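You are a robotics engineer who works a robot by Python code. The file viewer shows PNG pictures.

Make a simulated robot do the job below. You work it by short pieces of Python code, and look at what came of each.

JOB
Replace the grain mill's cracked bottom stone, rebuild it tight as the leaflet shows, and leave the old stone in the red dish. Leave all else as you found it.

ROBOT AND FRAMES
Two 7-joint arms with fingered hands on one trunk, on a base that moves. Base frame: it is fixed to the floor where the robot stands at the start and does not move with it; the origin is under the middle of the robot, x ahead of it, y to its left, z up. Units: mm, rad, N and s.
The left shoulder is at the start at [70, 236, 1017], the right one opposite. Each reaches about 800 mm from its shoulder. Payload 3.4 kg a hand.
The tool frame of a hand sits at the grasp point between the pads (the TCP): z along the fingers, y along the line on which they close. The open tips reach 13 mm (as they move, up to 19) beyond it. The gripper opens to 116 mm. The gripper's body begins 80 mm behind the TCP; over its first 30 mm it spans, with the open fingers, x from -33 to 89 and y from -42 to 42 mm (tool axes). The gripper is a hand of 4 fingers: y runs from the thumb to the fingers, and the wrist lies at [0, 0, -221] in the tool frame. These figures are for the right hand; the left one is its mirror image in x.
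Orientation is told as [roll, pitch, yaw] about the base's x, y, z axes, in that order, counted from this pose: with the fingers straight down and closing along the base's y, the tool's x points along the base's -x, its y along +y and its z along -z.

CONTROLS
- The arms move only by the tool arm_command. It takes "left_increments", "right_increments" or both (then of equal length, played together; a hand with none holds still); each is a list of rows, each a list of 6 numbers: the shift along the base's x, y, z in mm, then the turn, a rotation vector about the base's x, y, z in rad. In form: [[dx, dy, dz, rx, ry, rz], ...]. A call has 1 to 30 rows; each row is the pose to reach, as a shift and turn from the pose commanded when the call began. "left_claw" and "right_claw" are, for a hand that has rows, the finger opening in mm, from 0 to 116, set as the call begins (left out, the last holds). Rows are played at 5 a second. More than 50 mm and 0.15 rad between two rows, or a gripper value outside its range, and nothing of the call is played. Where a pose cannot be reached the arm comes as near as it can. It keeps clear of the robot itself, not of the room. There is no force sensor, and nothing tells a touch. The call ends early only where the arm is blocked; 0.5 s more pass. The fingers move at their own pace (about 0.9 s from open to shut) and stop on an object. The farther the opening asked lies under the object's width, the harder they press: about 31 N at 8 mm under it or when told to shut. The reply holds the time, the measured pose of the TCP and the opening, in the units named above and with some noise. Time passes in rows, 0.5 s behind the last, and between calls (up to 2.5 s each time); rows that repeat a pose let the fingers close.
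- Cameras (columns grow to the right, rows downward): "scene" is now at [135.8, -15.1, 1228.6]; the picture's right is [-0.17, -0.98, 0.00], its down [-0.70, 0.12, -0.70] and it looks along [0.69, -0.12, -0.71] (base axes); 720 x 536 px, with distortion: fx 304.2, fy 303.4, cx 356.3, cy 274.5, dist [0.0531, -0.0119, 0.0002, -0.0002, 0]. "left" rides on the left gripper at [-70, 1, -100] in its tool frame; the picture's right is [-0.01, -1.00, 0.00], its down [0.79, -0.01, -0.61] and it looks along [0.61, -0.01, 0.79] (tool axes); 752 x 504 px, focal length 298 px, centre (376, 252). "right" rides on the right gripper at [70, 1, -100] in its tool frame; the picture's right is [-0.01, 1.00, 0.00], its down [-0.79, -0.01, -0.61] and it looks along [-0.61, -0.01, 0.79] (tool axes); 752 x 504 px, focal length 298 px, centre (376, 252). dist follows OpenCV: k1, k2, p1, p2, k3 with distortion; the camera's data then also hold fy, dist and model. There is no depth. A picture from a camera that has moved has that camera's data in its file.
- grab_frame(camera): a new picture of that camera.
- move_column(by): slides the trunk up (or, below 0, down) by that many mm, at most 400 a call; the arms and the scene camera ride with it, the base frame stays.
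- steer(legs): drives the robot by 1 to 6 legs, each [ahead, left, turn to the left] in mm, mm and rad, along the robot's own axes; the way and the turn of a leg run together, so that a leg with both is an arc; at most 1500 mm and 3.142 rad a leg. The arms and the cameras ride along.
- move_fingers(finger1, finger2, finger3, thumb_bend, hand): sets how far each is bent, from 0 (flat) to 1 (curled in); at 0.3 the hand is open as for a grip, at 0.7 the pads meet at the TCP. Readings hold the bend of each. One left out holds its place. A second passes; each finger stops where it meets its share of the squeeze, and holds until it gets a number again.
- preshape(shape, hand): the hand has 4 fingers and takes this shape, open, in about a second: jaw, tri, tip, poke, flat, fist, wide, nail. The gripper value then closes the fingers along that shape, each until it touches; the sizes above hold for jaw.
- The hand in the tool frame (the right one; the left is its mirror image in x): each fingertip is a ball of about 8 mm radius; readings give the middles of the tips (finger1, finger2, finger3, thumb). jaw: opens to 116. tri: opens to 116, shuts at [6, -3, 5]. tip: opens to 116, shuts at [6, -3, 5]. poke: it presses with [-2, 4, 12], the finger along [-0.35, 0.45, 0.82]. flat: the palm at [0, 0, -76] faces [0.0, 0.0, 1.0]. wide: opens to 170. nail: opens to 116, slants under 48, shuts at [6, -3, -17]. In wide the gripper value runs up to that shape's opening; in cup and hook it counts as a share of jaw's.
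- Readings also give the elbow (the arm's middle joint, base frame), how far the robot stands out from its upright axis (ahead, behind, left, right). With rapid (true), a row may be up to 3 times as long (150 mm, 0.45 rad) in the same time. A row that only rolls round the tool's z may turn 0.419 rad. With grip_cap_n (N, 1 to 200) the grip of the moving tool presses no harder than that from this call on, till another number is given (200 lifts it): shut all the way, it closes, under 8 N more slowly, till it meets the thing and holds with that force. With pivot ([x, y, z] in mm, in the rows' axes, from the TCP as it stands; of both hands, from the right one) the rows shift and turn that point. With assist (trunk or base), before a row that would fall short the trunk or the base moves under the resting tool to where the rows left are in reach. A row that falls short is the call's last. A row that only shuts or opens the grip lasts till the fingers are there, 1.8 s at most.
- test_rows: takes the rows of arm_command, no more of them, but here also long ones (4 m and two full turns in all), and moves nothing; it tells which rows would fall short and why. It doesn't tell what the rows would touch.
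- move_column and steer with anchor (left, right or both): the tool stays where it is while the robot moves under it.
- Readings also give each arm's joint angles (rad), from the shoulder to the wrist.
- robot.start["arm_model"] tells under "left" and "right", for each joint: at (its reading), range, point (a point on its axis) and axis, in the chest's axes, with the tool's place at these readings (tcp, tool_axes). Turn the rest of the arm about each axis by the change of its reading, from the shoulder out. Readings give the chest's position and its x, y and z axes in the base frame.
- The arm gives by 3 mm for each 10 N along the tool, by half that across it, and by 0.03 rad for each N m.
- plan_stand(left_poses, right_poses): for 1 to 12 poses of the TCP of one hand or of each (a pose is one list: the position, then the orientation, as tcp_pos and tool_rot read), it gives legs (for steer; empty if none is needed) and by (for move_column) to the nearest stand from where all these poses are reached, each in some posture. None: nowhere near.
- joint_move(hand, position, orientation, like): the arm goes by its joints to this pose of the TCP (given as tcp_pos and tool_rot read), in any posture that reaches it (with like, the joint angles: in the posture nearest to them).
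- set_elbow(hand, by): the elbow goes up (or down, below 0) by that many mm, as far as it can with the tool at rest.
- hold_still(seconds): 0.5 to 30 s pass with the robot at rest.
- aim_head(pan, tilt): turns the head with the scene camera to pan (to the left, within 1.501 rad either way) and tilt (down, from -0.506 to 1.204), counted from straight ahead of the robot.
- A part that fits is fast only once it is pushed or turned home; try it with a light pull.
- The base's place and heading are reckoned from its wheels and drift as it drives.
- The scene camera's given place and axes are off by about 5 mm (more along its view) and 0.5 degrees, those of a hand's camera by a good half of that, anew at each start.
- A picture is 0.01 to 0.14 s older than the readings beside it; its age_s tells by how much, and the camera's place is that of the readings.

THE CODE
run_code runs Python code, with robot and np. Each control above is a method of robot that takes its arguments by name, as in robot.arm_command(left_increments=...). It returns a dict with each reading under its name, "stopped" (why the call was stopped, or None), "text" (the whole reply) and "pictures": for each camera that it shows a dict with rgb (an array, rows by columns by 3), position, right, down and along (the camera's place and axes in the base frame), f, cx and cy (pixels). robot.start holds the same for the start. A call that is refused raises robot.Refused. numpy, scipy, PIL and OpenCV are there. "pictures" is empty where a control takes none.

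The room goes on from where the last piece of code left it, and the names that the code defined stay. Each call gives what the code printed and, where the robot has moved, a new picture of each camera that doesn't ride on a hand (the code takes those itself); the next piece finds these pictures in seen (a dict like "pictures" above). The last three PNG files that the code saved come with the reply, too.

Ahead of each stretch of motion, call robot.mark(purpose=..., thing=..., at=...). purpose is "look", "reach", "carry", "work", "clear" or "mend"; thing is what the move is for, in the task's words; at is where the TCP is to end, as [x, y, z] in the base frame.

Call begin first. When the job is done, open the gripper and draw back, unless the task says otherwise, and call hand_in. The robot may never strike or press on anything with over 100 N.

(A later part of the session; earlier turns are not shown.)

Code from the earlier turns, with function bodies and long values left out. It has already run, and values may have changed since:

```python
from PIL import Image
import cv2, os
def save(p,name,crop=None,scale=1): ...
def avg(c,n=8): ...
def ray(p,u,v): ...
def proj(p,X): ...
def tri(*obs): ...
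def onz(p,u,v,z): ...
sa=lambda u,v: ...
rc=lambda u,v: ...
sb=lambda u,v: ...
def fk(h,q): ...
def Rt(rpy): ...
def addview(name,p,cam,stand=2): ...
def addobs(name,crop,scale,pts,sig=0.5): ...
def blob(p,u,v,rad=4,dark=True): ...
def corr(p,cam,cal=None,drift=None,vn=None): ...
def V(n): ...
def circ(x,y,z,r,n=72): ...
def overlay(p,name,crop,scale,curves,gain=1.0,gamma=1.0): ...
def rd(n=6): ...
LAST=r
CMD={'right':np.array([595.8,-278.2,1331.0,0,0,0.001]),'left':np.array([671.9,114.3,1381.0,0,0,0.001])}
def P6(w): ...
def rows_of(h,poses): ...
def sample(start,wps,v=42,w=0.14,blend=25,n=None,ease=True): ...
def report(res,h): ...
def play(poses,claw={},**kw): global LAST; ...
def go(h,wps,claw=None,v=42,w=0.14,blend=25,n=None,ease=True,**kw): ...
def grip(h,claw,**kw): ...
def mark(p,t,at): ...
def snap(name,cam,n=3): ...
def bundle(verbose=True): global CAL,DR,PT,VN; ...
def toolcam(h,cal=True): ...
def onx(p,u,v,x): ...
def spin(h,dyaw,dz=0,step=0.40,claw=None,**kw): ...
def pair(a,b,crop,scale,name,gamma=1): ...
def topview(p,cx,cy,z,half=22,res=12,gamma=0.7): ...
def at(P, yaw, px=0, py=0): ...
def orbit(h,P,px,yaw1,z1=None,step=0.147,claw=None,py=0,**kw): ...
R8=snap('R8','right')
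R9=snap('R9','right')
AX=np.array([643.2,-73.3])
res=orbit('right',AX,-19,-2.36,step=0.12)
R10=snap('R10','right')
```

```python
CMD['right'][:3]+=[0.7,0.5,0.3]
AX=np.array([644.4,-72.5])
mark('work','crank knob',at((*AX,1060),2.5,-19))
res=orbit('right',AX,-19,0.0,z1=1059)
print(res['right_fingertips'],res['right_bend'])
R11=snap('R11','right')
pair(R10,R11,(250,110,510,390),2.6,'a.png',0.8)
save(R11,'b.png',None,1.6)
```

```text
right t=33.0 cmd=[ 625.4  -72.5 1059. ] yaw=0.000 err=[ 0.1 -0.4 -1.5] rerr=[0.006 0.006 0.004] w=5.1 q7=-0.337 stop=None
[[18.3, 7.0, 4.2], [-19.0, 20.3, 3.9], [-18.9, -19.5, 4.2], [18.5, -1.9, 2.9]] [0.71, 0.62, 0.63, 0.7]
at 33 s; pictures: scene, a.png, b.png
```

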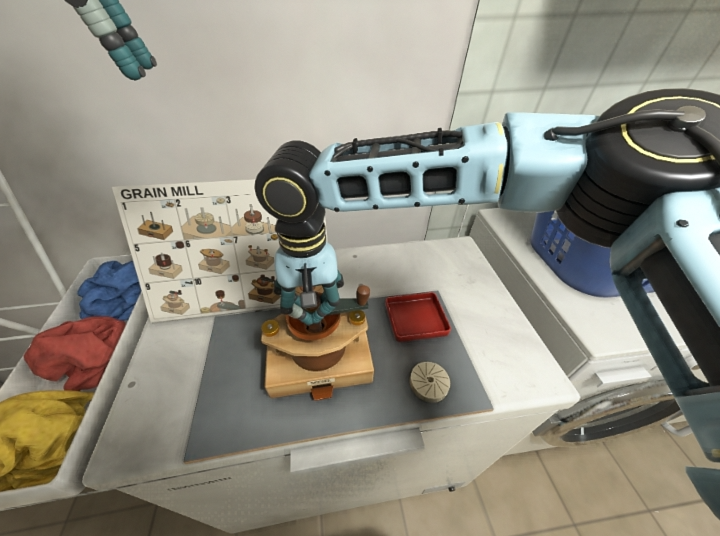

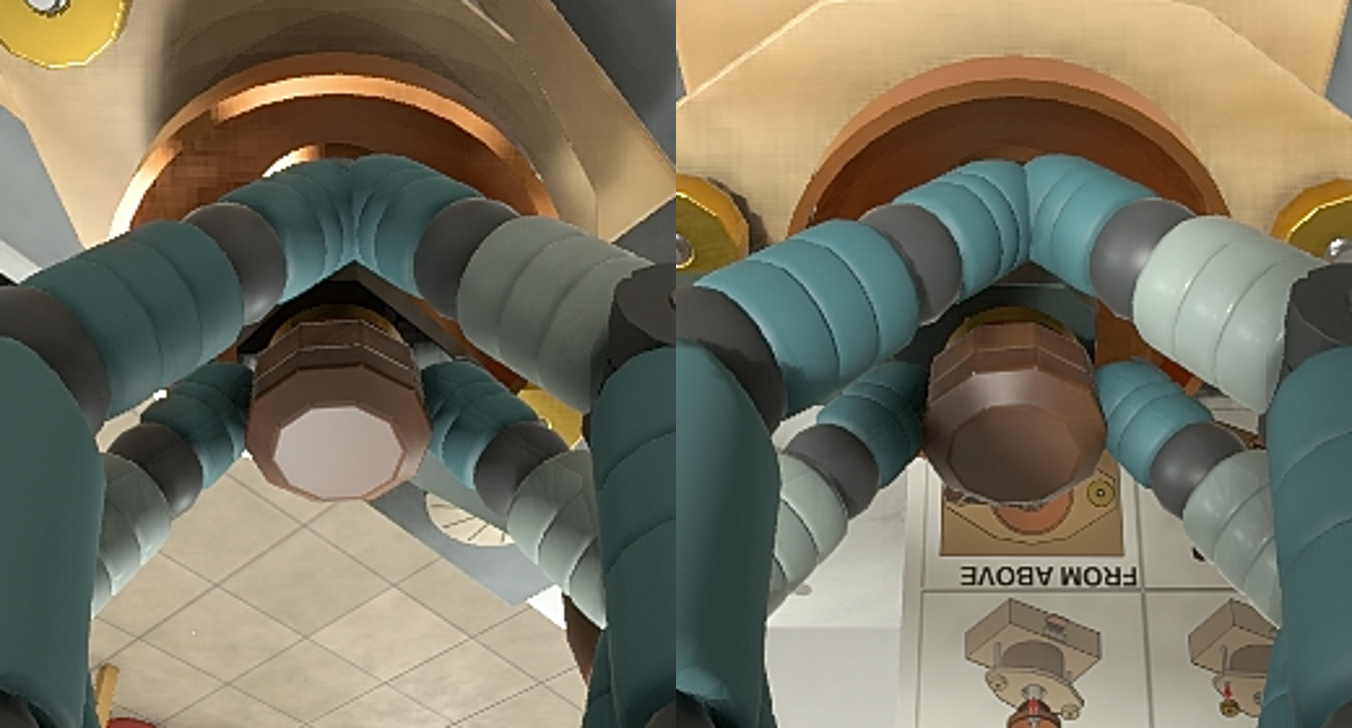

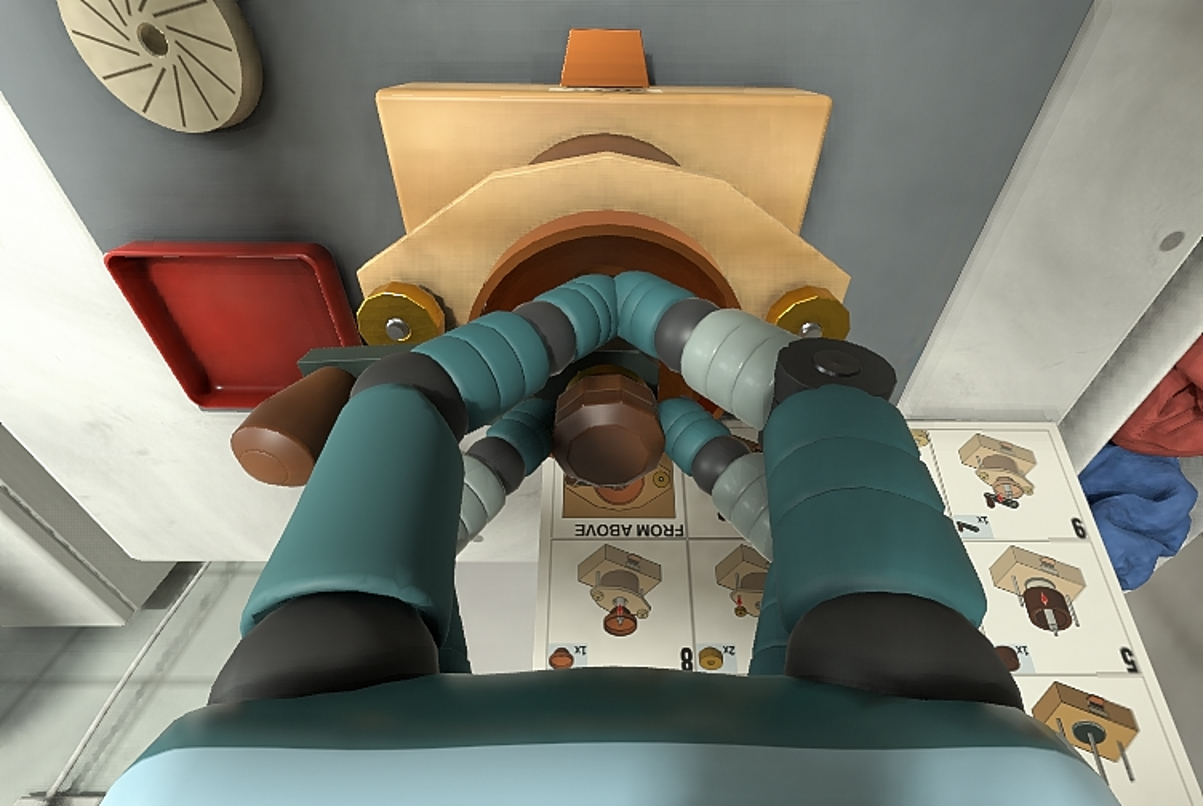

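```python
res=orbit('right',AX,-19,2.45,z1=1060.5)
print(res['right_fingertips'],res['right_bend'])
R12=snap('R12','right'); S12=snap('S12','scene')
pair(R11,R12,(250,110,510,390),2.6,'a.png',0.8)
save(R12,'b.png',None,1.6)
save(np.rot90(R11['rgb'],2),'c.png',(0,0,440,260),3)
```

```text
right t=36.9 cmd=[ 659.   -84.6 1060.5] yaw=2.450 err=[ 0.4 -0.2 -2.7] rerr=[-0.005  0.002  0.004] w=5.0 q7=-2.866 stop=None
[[18.3, 7.0, 4.2], [-19.0, 20.3, 3.9], [-18.9, -19.5, 4.2], [18.5, -1.9, 2.9]] [0.71, 0.62, 0.62, 0.7]
at 37 s; pictures: scene, a.png, b.png, c.png
```

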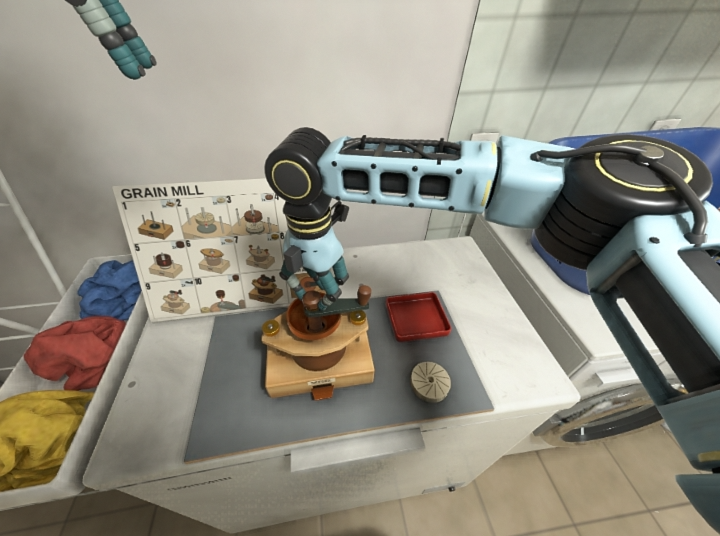

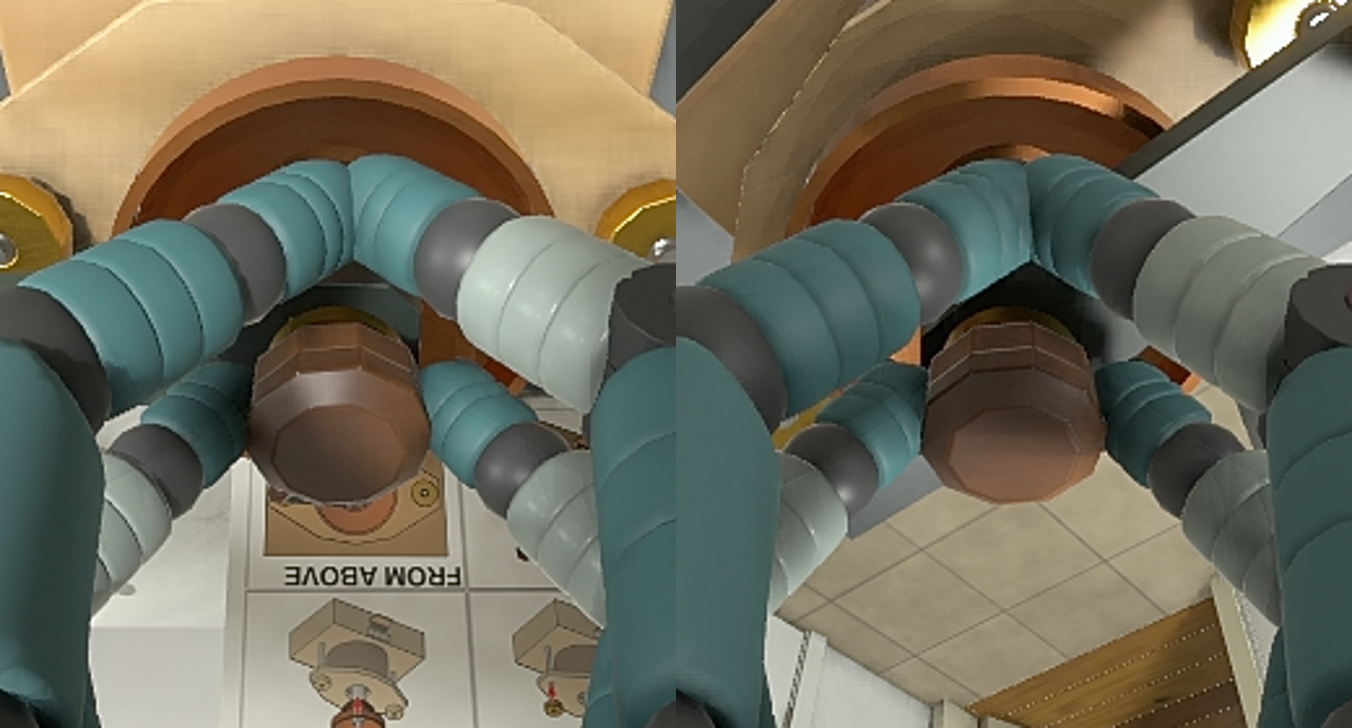

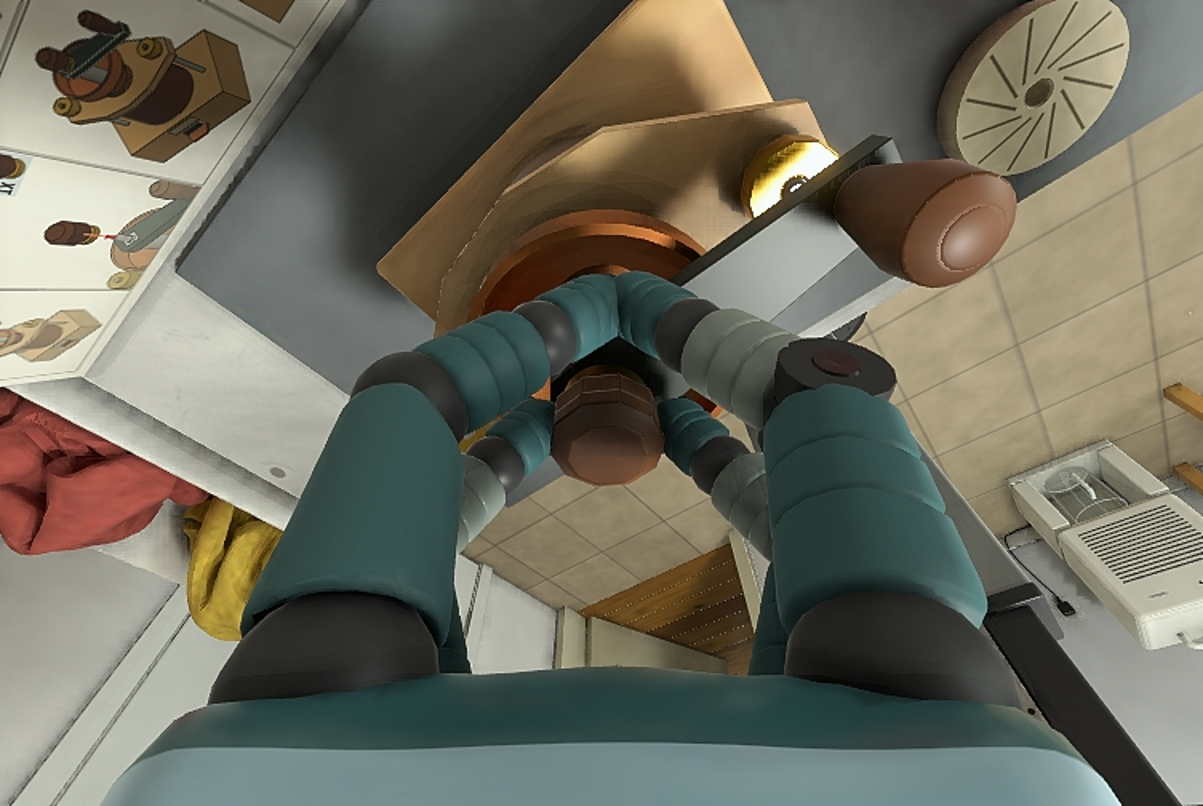

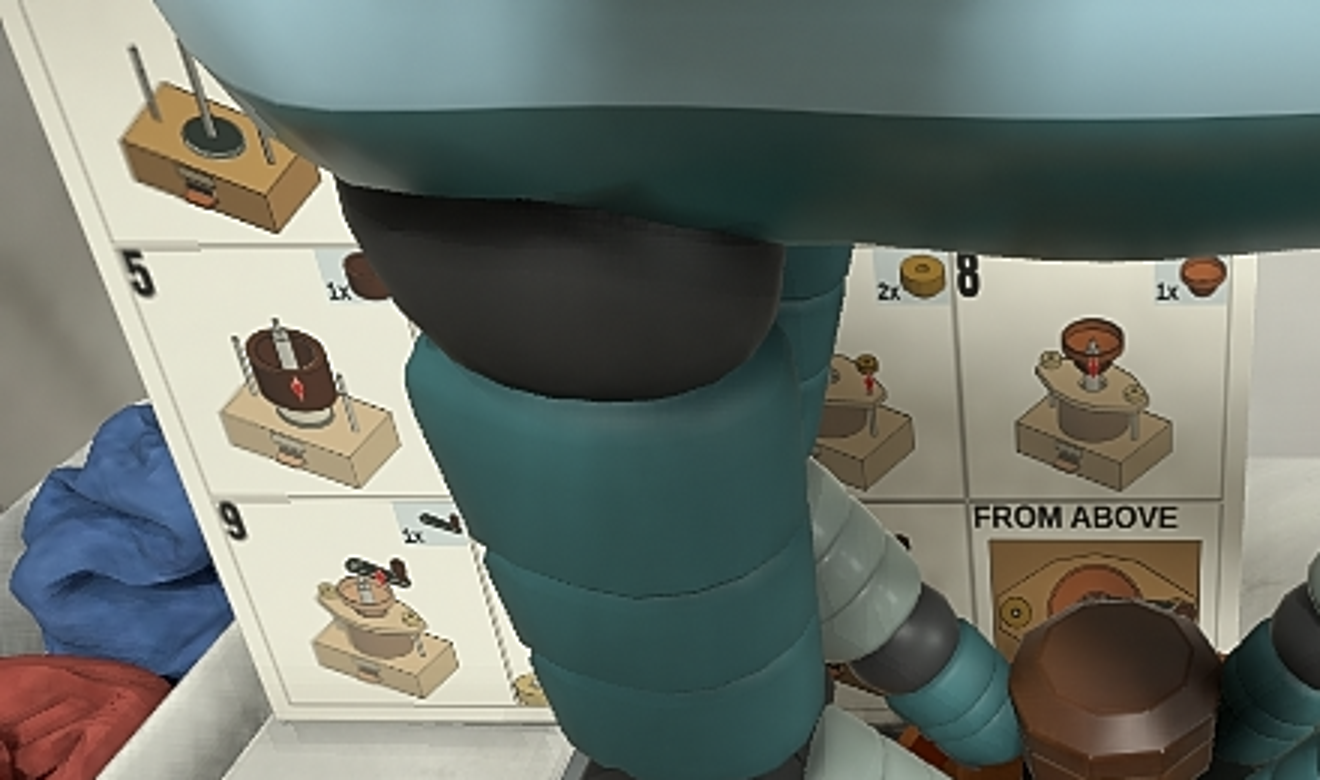

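```python
def pivot_turn(h,P,px,yaw1,z1=None,step=0.36,claw=None,**kw):
    global LAST
    c=CMD[h].copy(); y0=c[5]; z1=c[2] if z1 is None else z1
    n=int(np.ceil(abs(yaw1-y0)/step))
    ps=[P6(at((P[0],P[1],c[2]+(z1-c[2])*i/n),y0+(yaw1-y0)*i/n,px)) for i in range(1,n+1)]
    return play({h:ps},{h:claw},rapid=True,**kw)
mark('work','crank knob',at((*AX,1058),-3.4,-19))
play({'right':[P6(at((*AX,1058),2.45,-19))]*2},{'right':44})
c=CMD['right'].copy()
piv=[float(AX[0]-c[0]),float(AX[1]-c[1]),0.]
n=15; rows=[[0,0,0,0,0,float(-5.85*i/n)] for i in range(1,n+1)]
try:
    res=robot.arm_command(right_increments=rows,pivot=piv); LAST=res
    CMD['right']=P6(at((*AX,1058),-3.4,-19)); report(res,'right'); PIV=True
except robot.Refused as e:
    print('refused',e); PIV=False
    res=pivot_turn('right',AX,-19,-3.4)
R13=snap('R13','right')
pair(R8,R13,(250,110,510,390),2.6,'a.png',0.8)
```

```text
right t=37.9 cmd=[ 659.   -84.6 1058. ] yaw=2.450 err=[-0.2 -1.1  0.7] rerr=[-0.002  0.002  0.002] w=45.3 q7=-2.868 stop=None
refused row 1 steps farther than a row can; nothing moved
right t=41.9 cmd=[ 662.8  -77.4 1058. ] yaw=-3.400 err=[ 0.  -0.4  0.8] rerr=[ 0.     0.001 -0.   ] w=44.8 q7=2.812 stop=None
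at 42 s; pictures: scene, a.png
```

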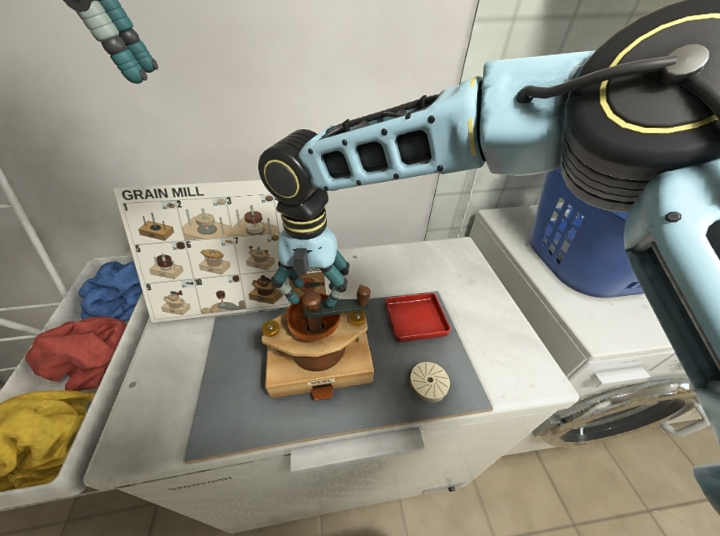

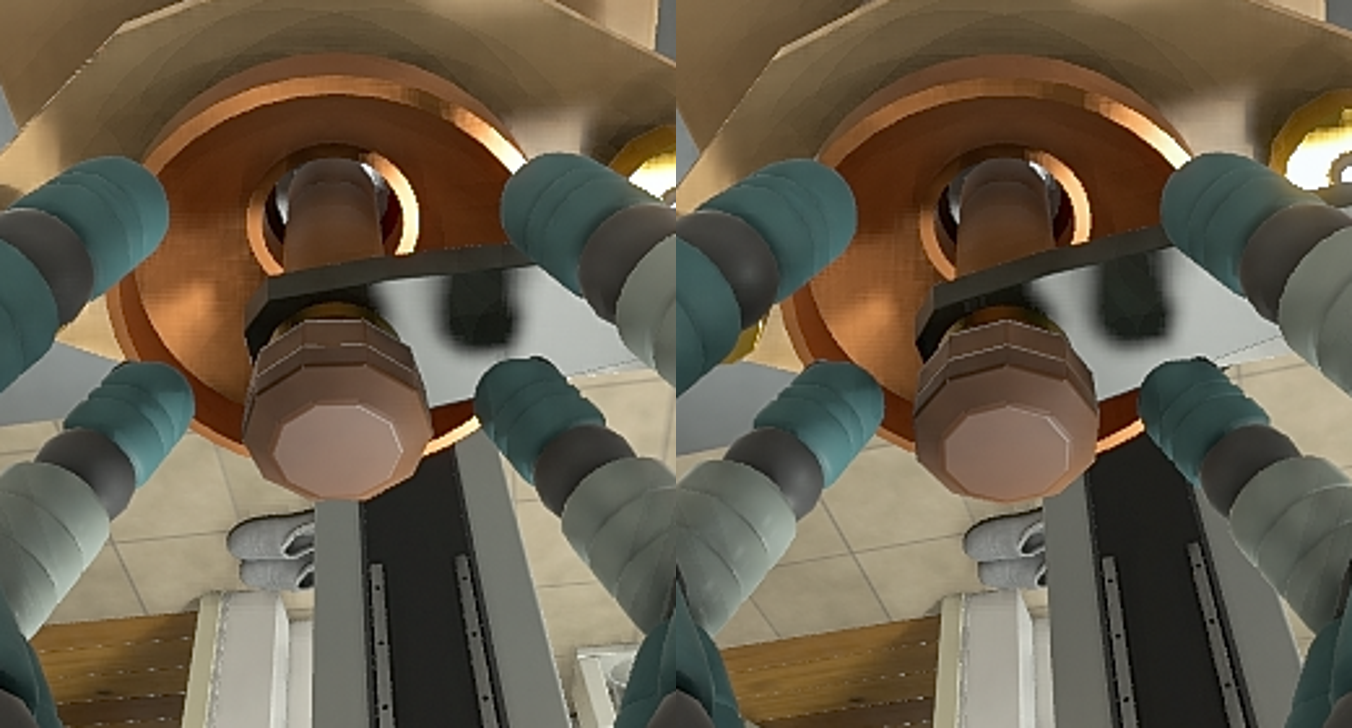

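```python
mark('work','crank knob',at((*AX,1063),2.45,-19))
res=grip('right',0); print(res['right_fingertips'])
res=orbit('right',AX,-19,-0.5,z1=1061.5)
R14=snap('R14','right',2)
pair(R13,R14,(250,110,510,390),2.6,'a.png',0.8)
```

```text
right t=47.0 cmd=[ 662.8  -77.4 1058. ] yaw=-3.400 err=[-0.2 -0.1 -0.3] rerr=[-0.002 -0.     0.003] w=7.1 q7=2.81 stop=None
[[18.5, 4.7, 4.9], [-19.3, 19.2, 3.9], [-19.6, -19.2, 3.4], [17.8, -4.5, 2.8]]
right t=51.7 cmd=[ 627.7  -63.4 1061.5] yaw=-0.500 err=[ 0.5  0.5 -2.9] rerr=[0.001 0.01  0.006] w=6.5 q7=0.154 stop=None
at 52 s; pictures: scene, a.png
```

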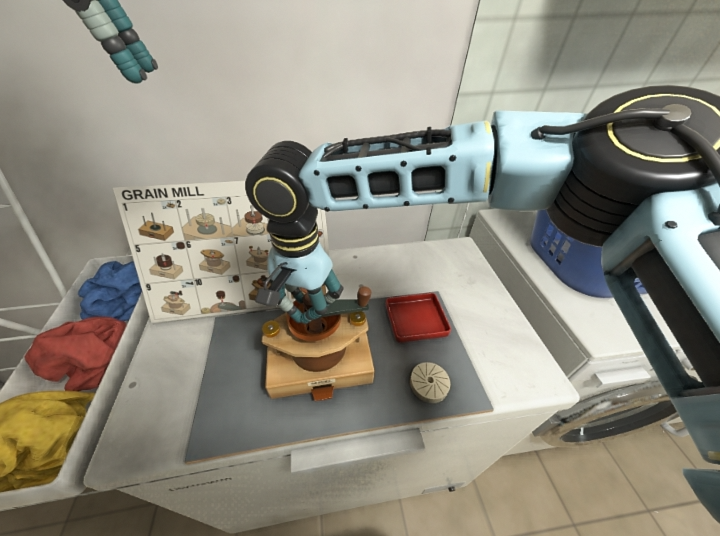

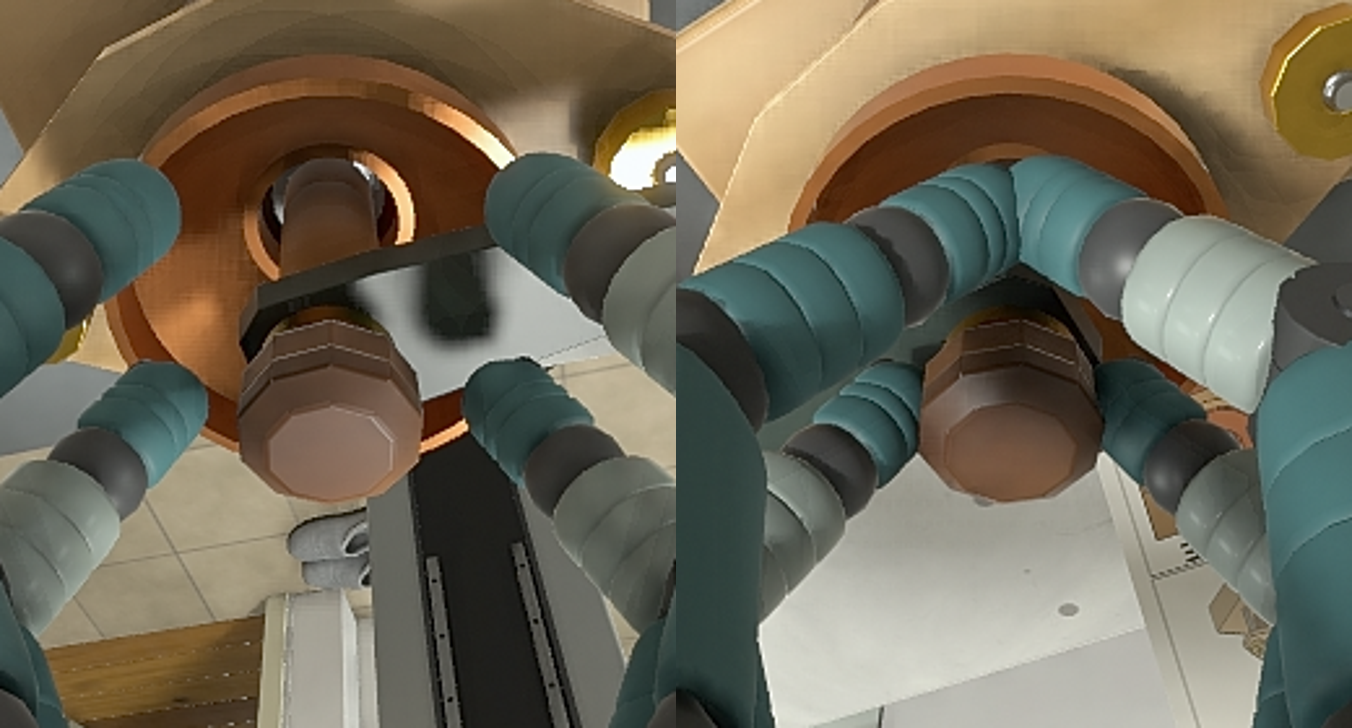

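```python
res=orbit('right',AX,-19,2.45,z1=1062)
R15=snap('R15','right',2)
pair(R12,R15,(250,110,510,390),2.6,'a.png',0.8)
```

```text
right t=59.1 cmd=[ 659.   -84.6 1062. ] yaw=2.450 err=[-0.4 -0.4 -2.2] rerr=[-0.007 -0.006 -0.001] w=6.7 q7=-2.859 stop=None
at 60 s; pictures: scene, a.png
```

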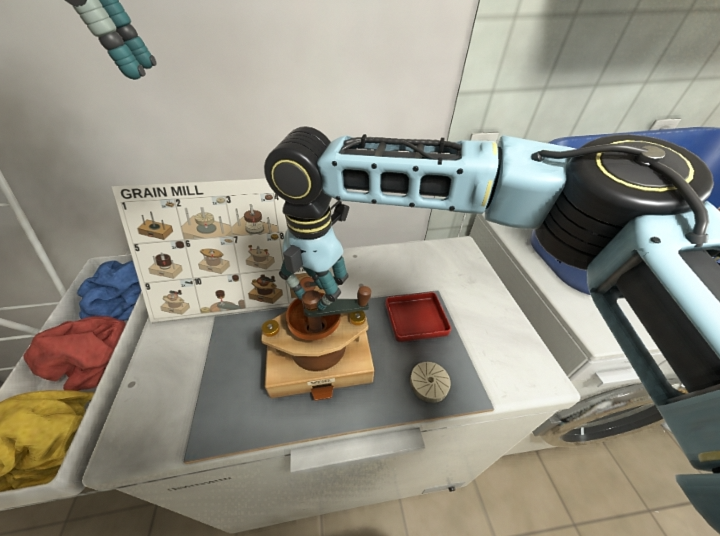

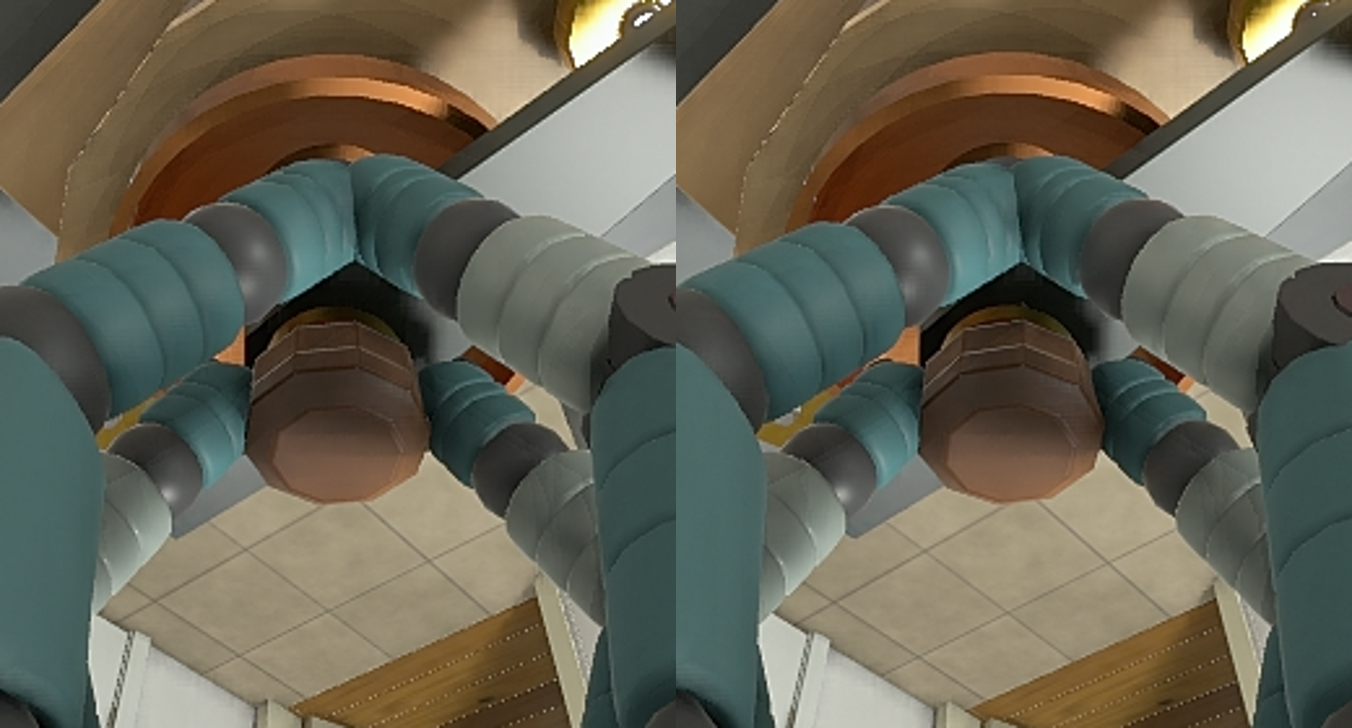

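```python
mark('work','crank knob',at((*AX,1064),2.45,-19))
play({'right':[P6(at((*AX,1059.8),2.45,-19))]*2},{'right':44})
res=pivot_turn('right',AX,-19,-3.4)
R16=snap('R16','right',2)
res=grip('right',0); print(res['right_fingertips'])
res=orbit('right',AX,-19,-0.5,z1=1063.5)
R17=snap('R17','right',2)
pair(R16,R17,(250,110,510,390),2.6,'a.png',0.8)
save(np.rot90(R12['rgb'],-1),'b.png',(270,0,504,170),6)
```

```text
right t=61.0 cmd=[ 659.   -84.6 1059.8] yaw=2.450 err=[ 0.1 -0.7  0.3] rerr=[ 0.001  0.002 -0.001] w=44.1 q7=-2.862 stop=None
right t=65.0 cmd=[ 662.8  -77.4 1059.8] yaw=-3.400 err=[-1.  -0.3  1. ] rerr=[ 0.     0.004 -0.001] w=44.3 q7=2.815 stop=None
right t=70.1 cmd=[ 662.8  -77.4 1059.8] yaw=-3.400 err=[-0.9  0.5 -0.8] rerr=[-0.002  0.003 -0.   ] w=6.0 q7=2.817 stop=None
[[19.0, 5.7, 4.7], [-19.1, 19.3, 4.1], [-18.6, -19.8, 4.5], [18.7, -3.3, 4.0]]
right t=74.7 cmd=[ 627.7  -63.4 1063.5] yaw=-0.500 err=[-0.7  0.1 -3.5] rerr=[-0.001  0.005  0.002] w=5.9 q7=0.159 stop=None
at 75 s; pictures: scene, a.png, b.png
```

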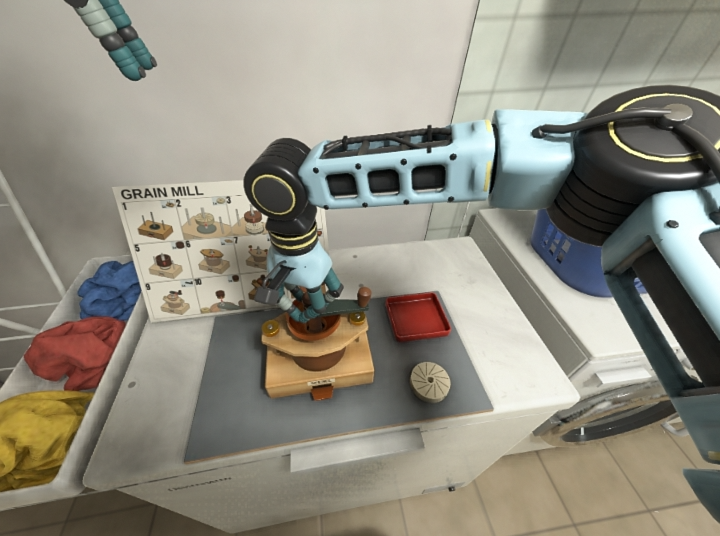

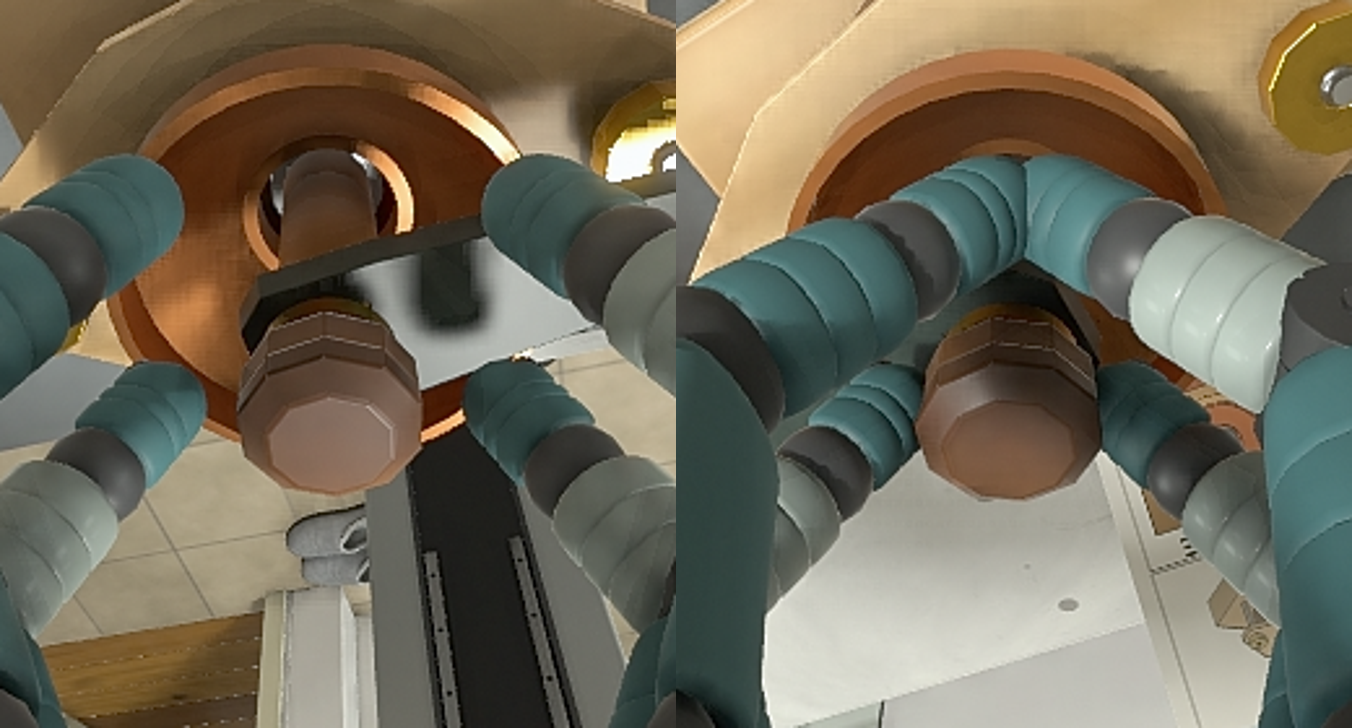

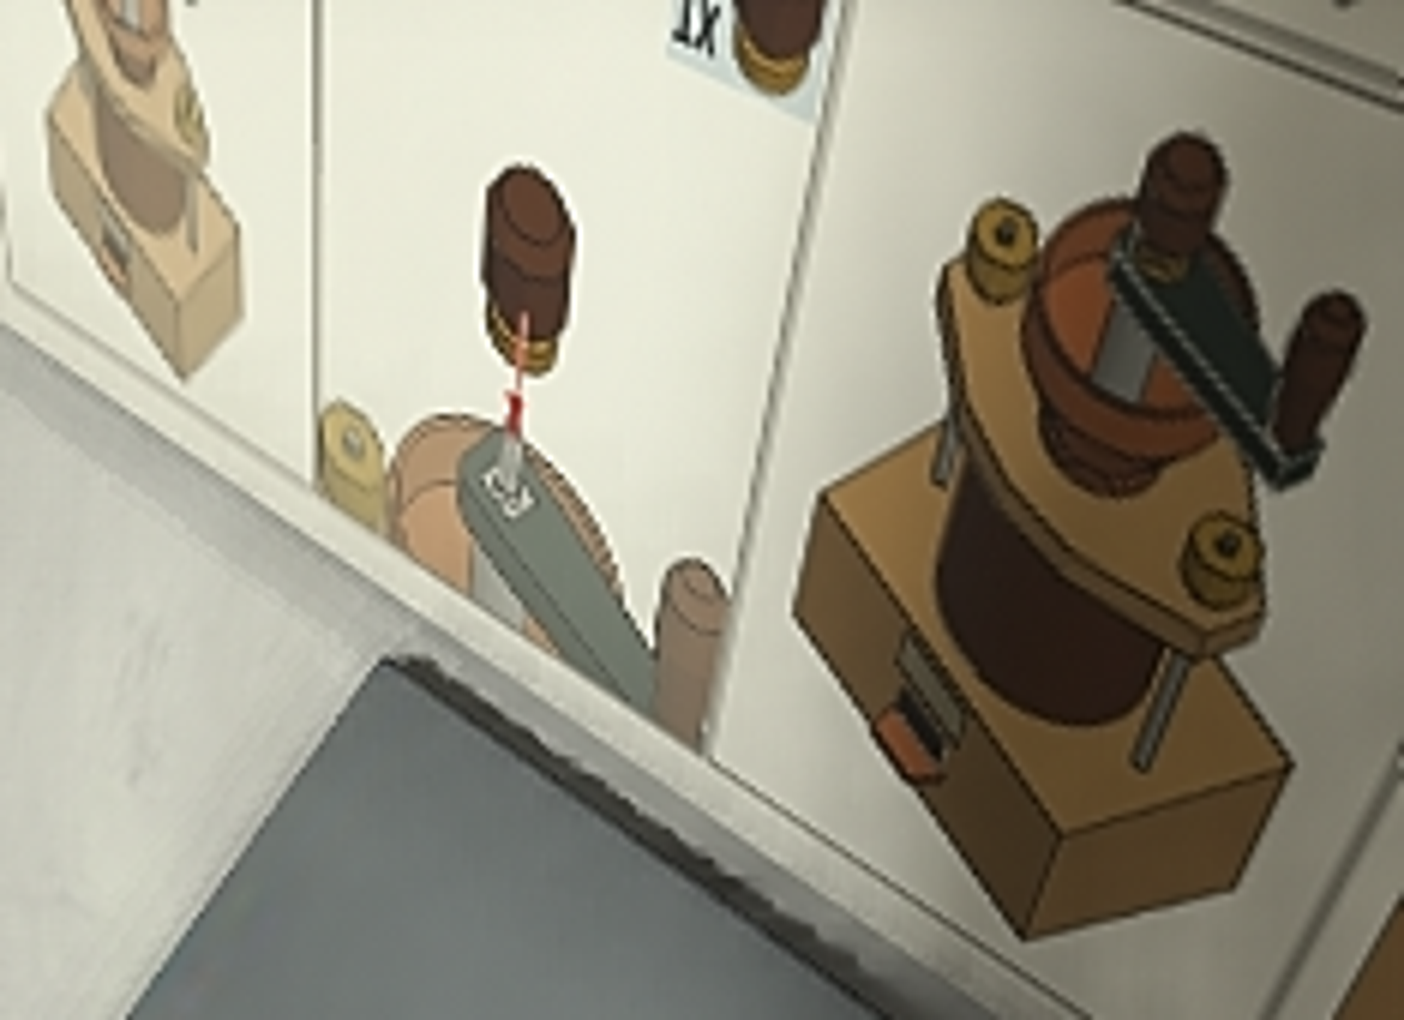

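```python
res=orbit('right',AX,-19,2.45,z1=1064)
R18=snap('R18','right',2)
ims=[]
for p in (R8,R13,R16,R12,R15,R18):
    im=Image.fromarray(np.clip(255*(p['rgb']/255)**0.6,0,255).astype(np.uint8)).crop((335,190,425,310)).resize((450,600),Image.BICUBIC); ims.append(np.array(im))
Image.fromarray(np.vstack([np.hstack(ims[:3]),np.hstack(ims[3:])])).save('a.png')
```

```text
right t=79.4 cmd=[ 659.   -84.6 1064. ] yaw=2.450 err=[ 0.5 -0.6 -3.7] rerr=[-0.008 -0.002 -0.001] w=5.9 q7=-2.861 stop=None
at 79 s; pictures: scene, a.png
```

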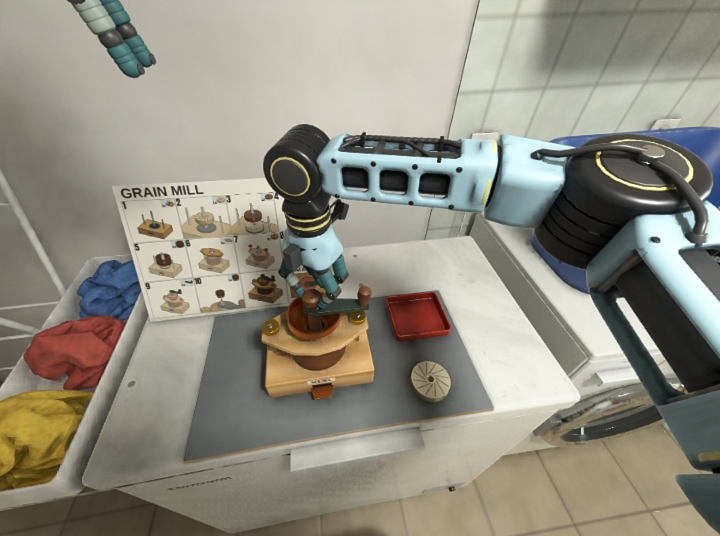

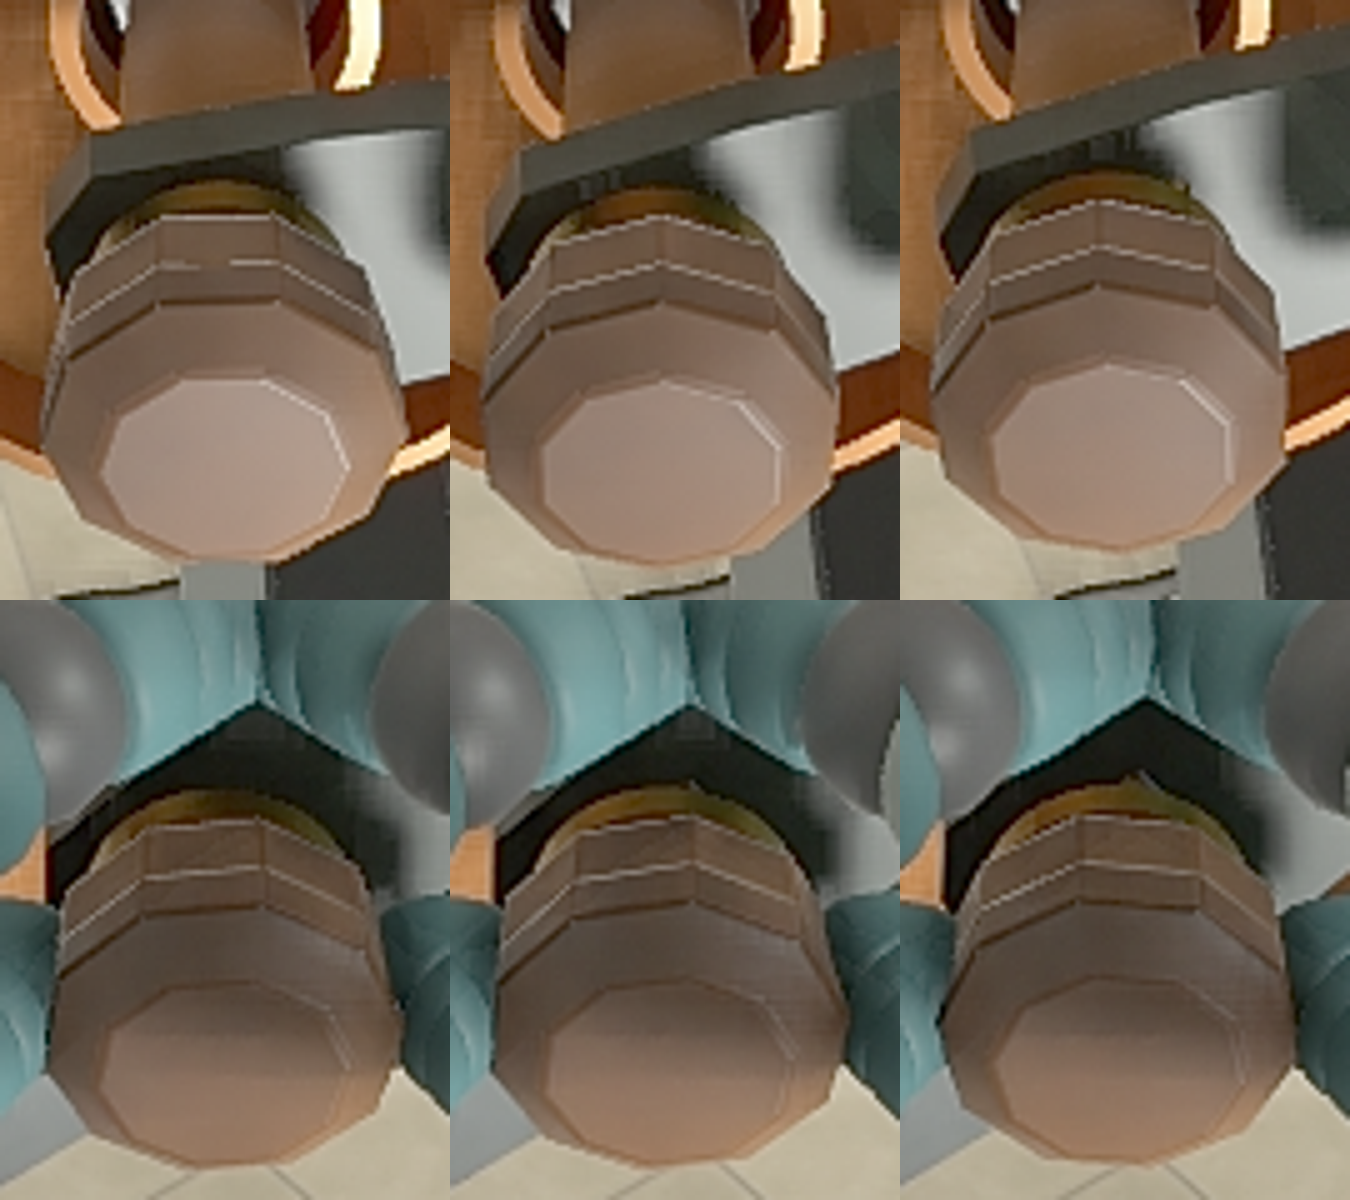

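```python
def zmeas(h): return LAST[h+'_tcp_pos'][2]
def unscrew_stroke(h,P,px,zg,ya,yb,pull=3.2,rise=1.15,opening=44):
    play({h:[P6(at((*P,zg),CMD[h][5],px))]*2},{h:opening})
    pivot_turn(h,P,px,ya)
    res=grip(h,0); tips=res[h+'_fingertips']
    n=30; ps=[P6(at((*P,zg+pull*min(1,i/6)+rise*i/n),ya+(yb-ya)*i/n,px)) for i in range(1,n+1)]
    res=play({h:ps},rapid=True); print('   tips',tips[1:3],res[h+'_fingertips'][1:3])
    return zmeas(h)-CMD[h][2]
zg=1060.7; NK=3
for k in range(2):
    mark('work','crank knob',at((*AX,zg+4),2.45,-19))
    e=unscrew_stroke('right',AX,-19,zg,-3.4,2.45); NK+=1; zg+=1.15
    p=snap('RK%d'%NK,'right',2)
    if e>-1.5: print('free'); break
pair(R18,p,(300,160,460,320),4,'a.png',0.6)
```

```text
right t=81.0 cmd=[ 659.   -84.6 1060.7] yaw=2.450 err=[-0.3 -0.5  0.1] rerr=[-0.004  0.001 -0.004] w=43.9 q7=-2.861 stop=None
right t=85.2 cmd=[ 662.8  -77.4 1060.7] yaw=-3.400 err=[-1.6  0.4  0.6] rerr=[0.004 0.003 0.003] w=43.9 q7=2.829 stop=None
right t=90.4 cmd=[ 662.8  -77.4 1060.7] yaw=-3.400 err=[ 0.6  0.6 -0.9] rerr=[0.002 0.003 0.005] w=9.7 q7=2.827 stop=None
right t=97.0 cmd=[ 659.   -84.6 1065.1] yaw=2.450 err=[-0.6 -0.7  0.1] rerr=[0.002 0.005 0.   ] w=9.7 q7=-2.869 stop=None
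   tips [[-19.5, 20.6, 4.0], [-18.9, -19.7, 4.1]] [[-19.5, 20.6, 4.0], [-18.9, -19.7, 4.1]]
free
at 98 s; pictures: scene, a.png
```

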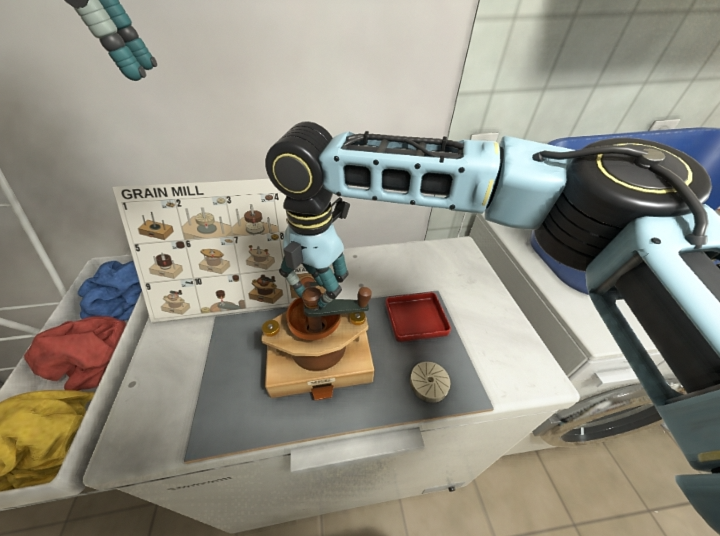

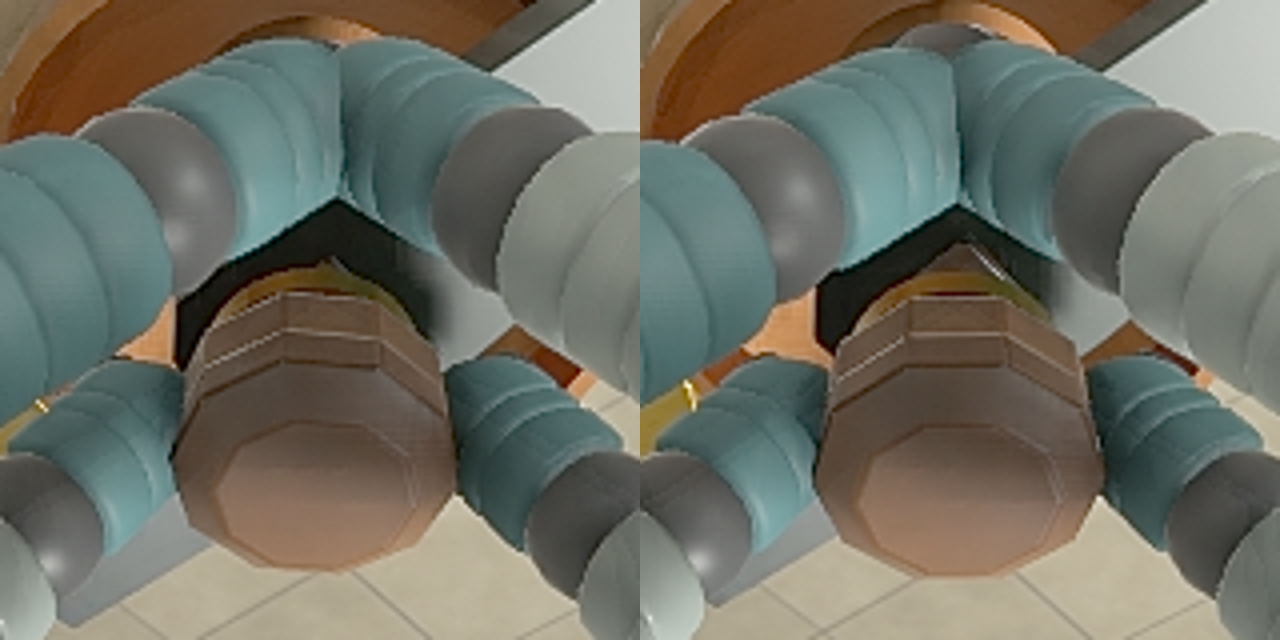

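```python
KNOB=np.array([545.,-450.])
mark('carry','crank knob',at((*KNOB,868),0.6,-19))
go('right',[at((*AX,1090),2.45,-19)],v=12,ease=False)
R19=snap('R19','right',3)
go('right',[at((*AX,1118),2.4,-19),at((600,-300,1105),1.5,-19),at((*KNOB,1000),0.7,-19),at((*KNOB,900),0.6,-19)],blend=60)
R20=snap('R20','right',3); L20=snap('L20','left',6); S20=snap('S20','scene',6)
save(R19,'a.png',None,1.6); save(R20,'b.png',None,1.6); save(L20,'c.png',(415,30,615,175),6)
```

```text
right t=99.1 cmd=[ 659.   -84.6 1090. ] yaw=2.450 err=[-0.5  0.2 -0.4] rerr=[ 0.004  0.006 -0.003] w=9.7 q7=-2.871 stop=None
right t=104.7 cmd=[ 529.3 -460.7  900. ] yaw=0.600 err=[ 0.4  1.8 -0.5] rerr=[ 0.006 -0.     0.004] w=9.6 q7=-1.623 stop=None
at 109 s; pictures: scene, a.png, b.png, c.png
```

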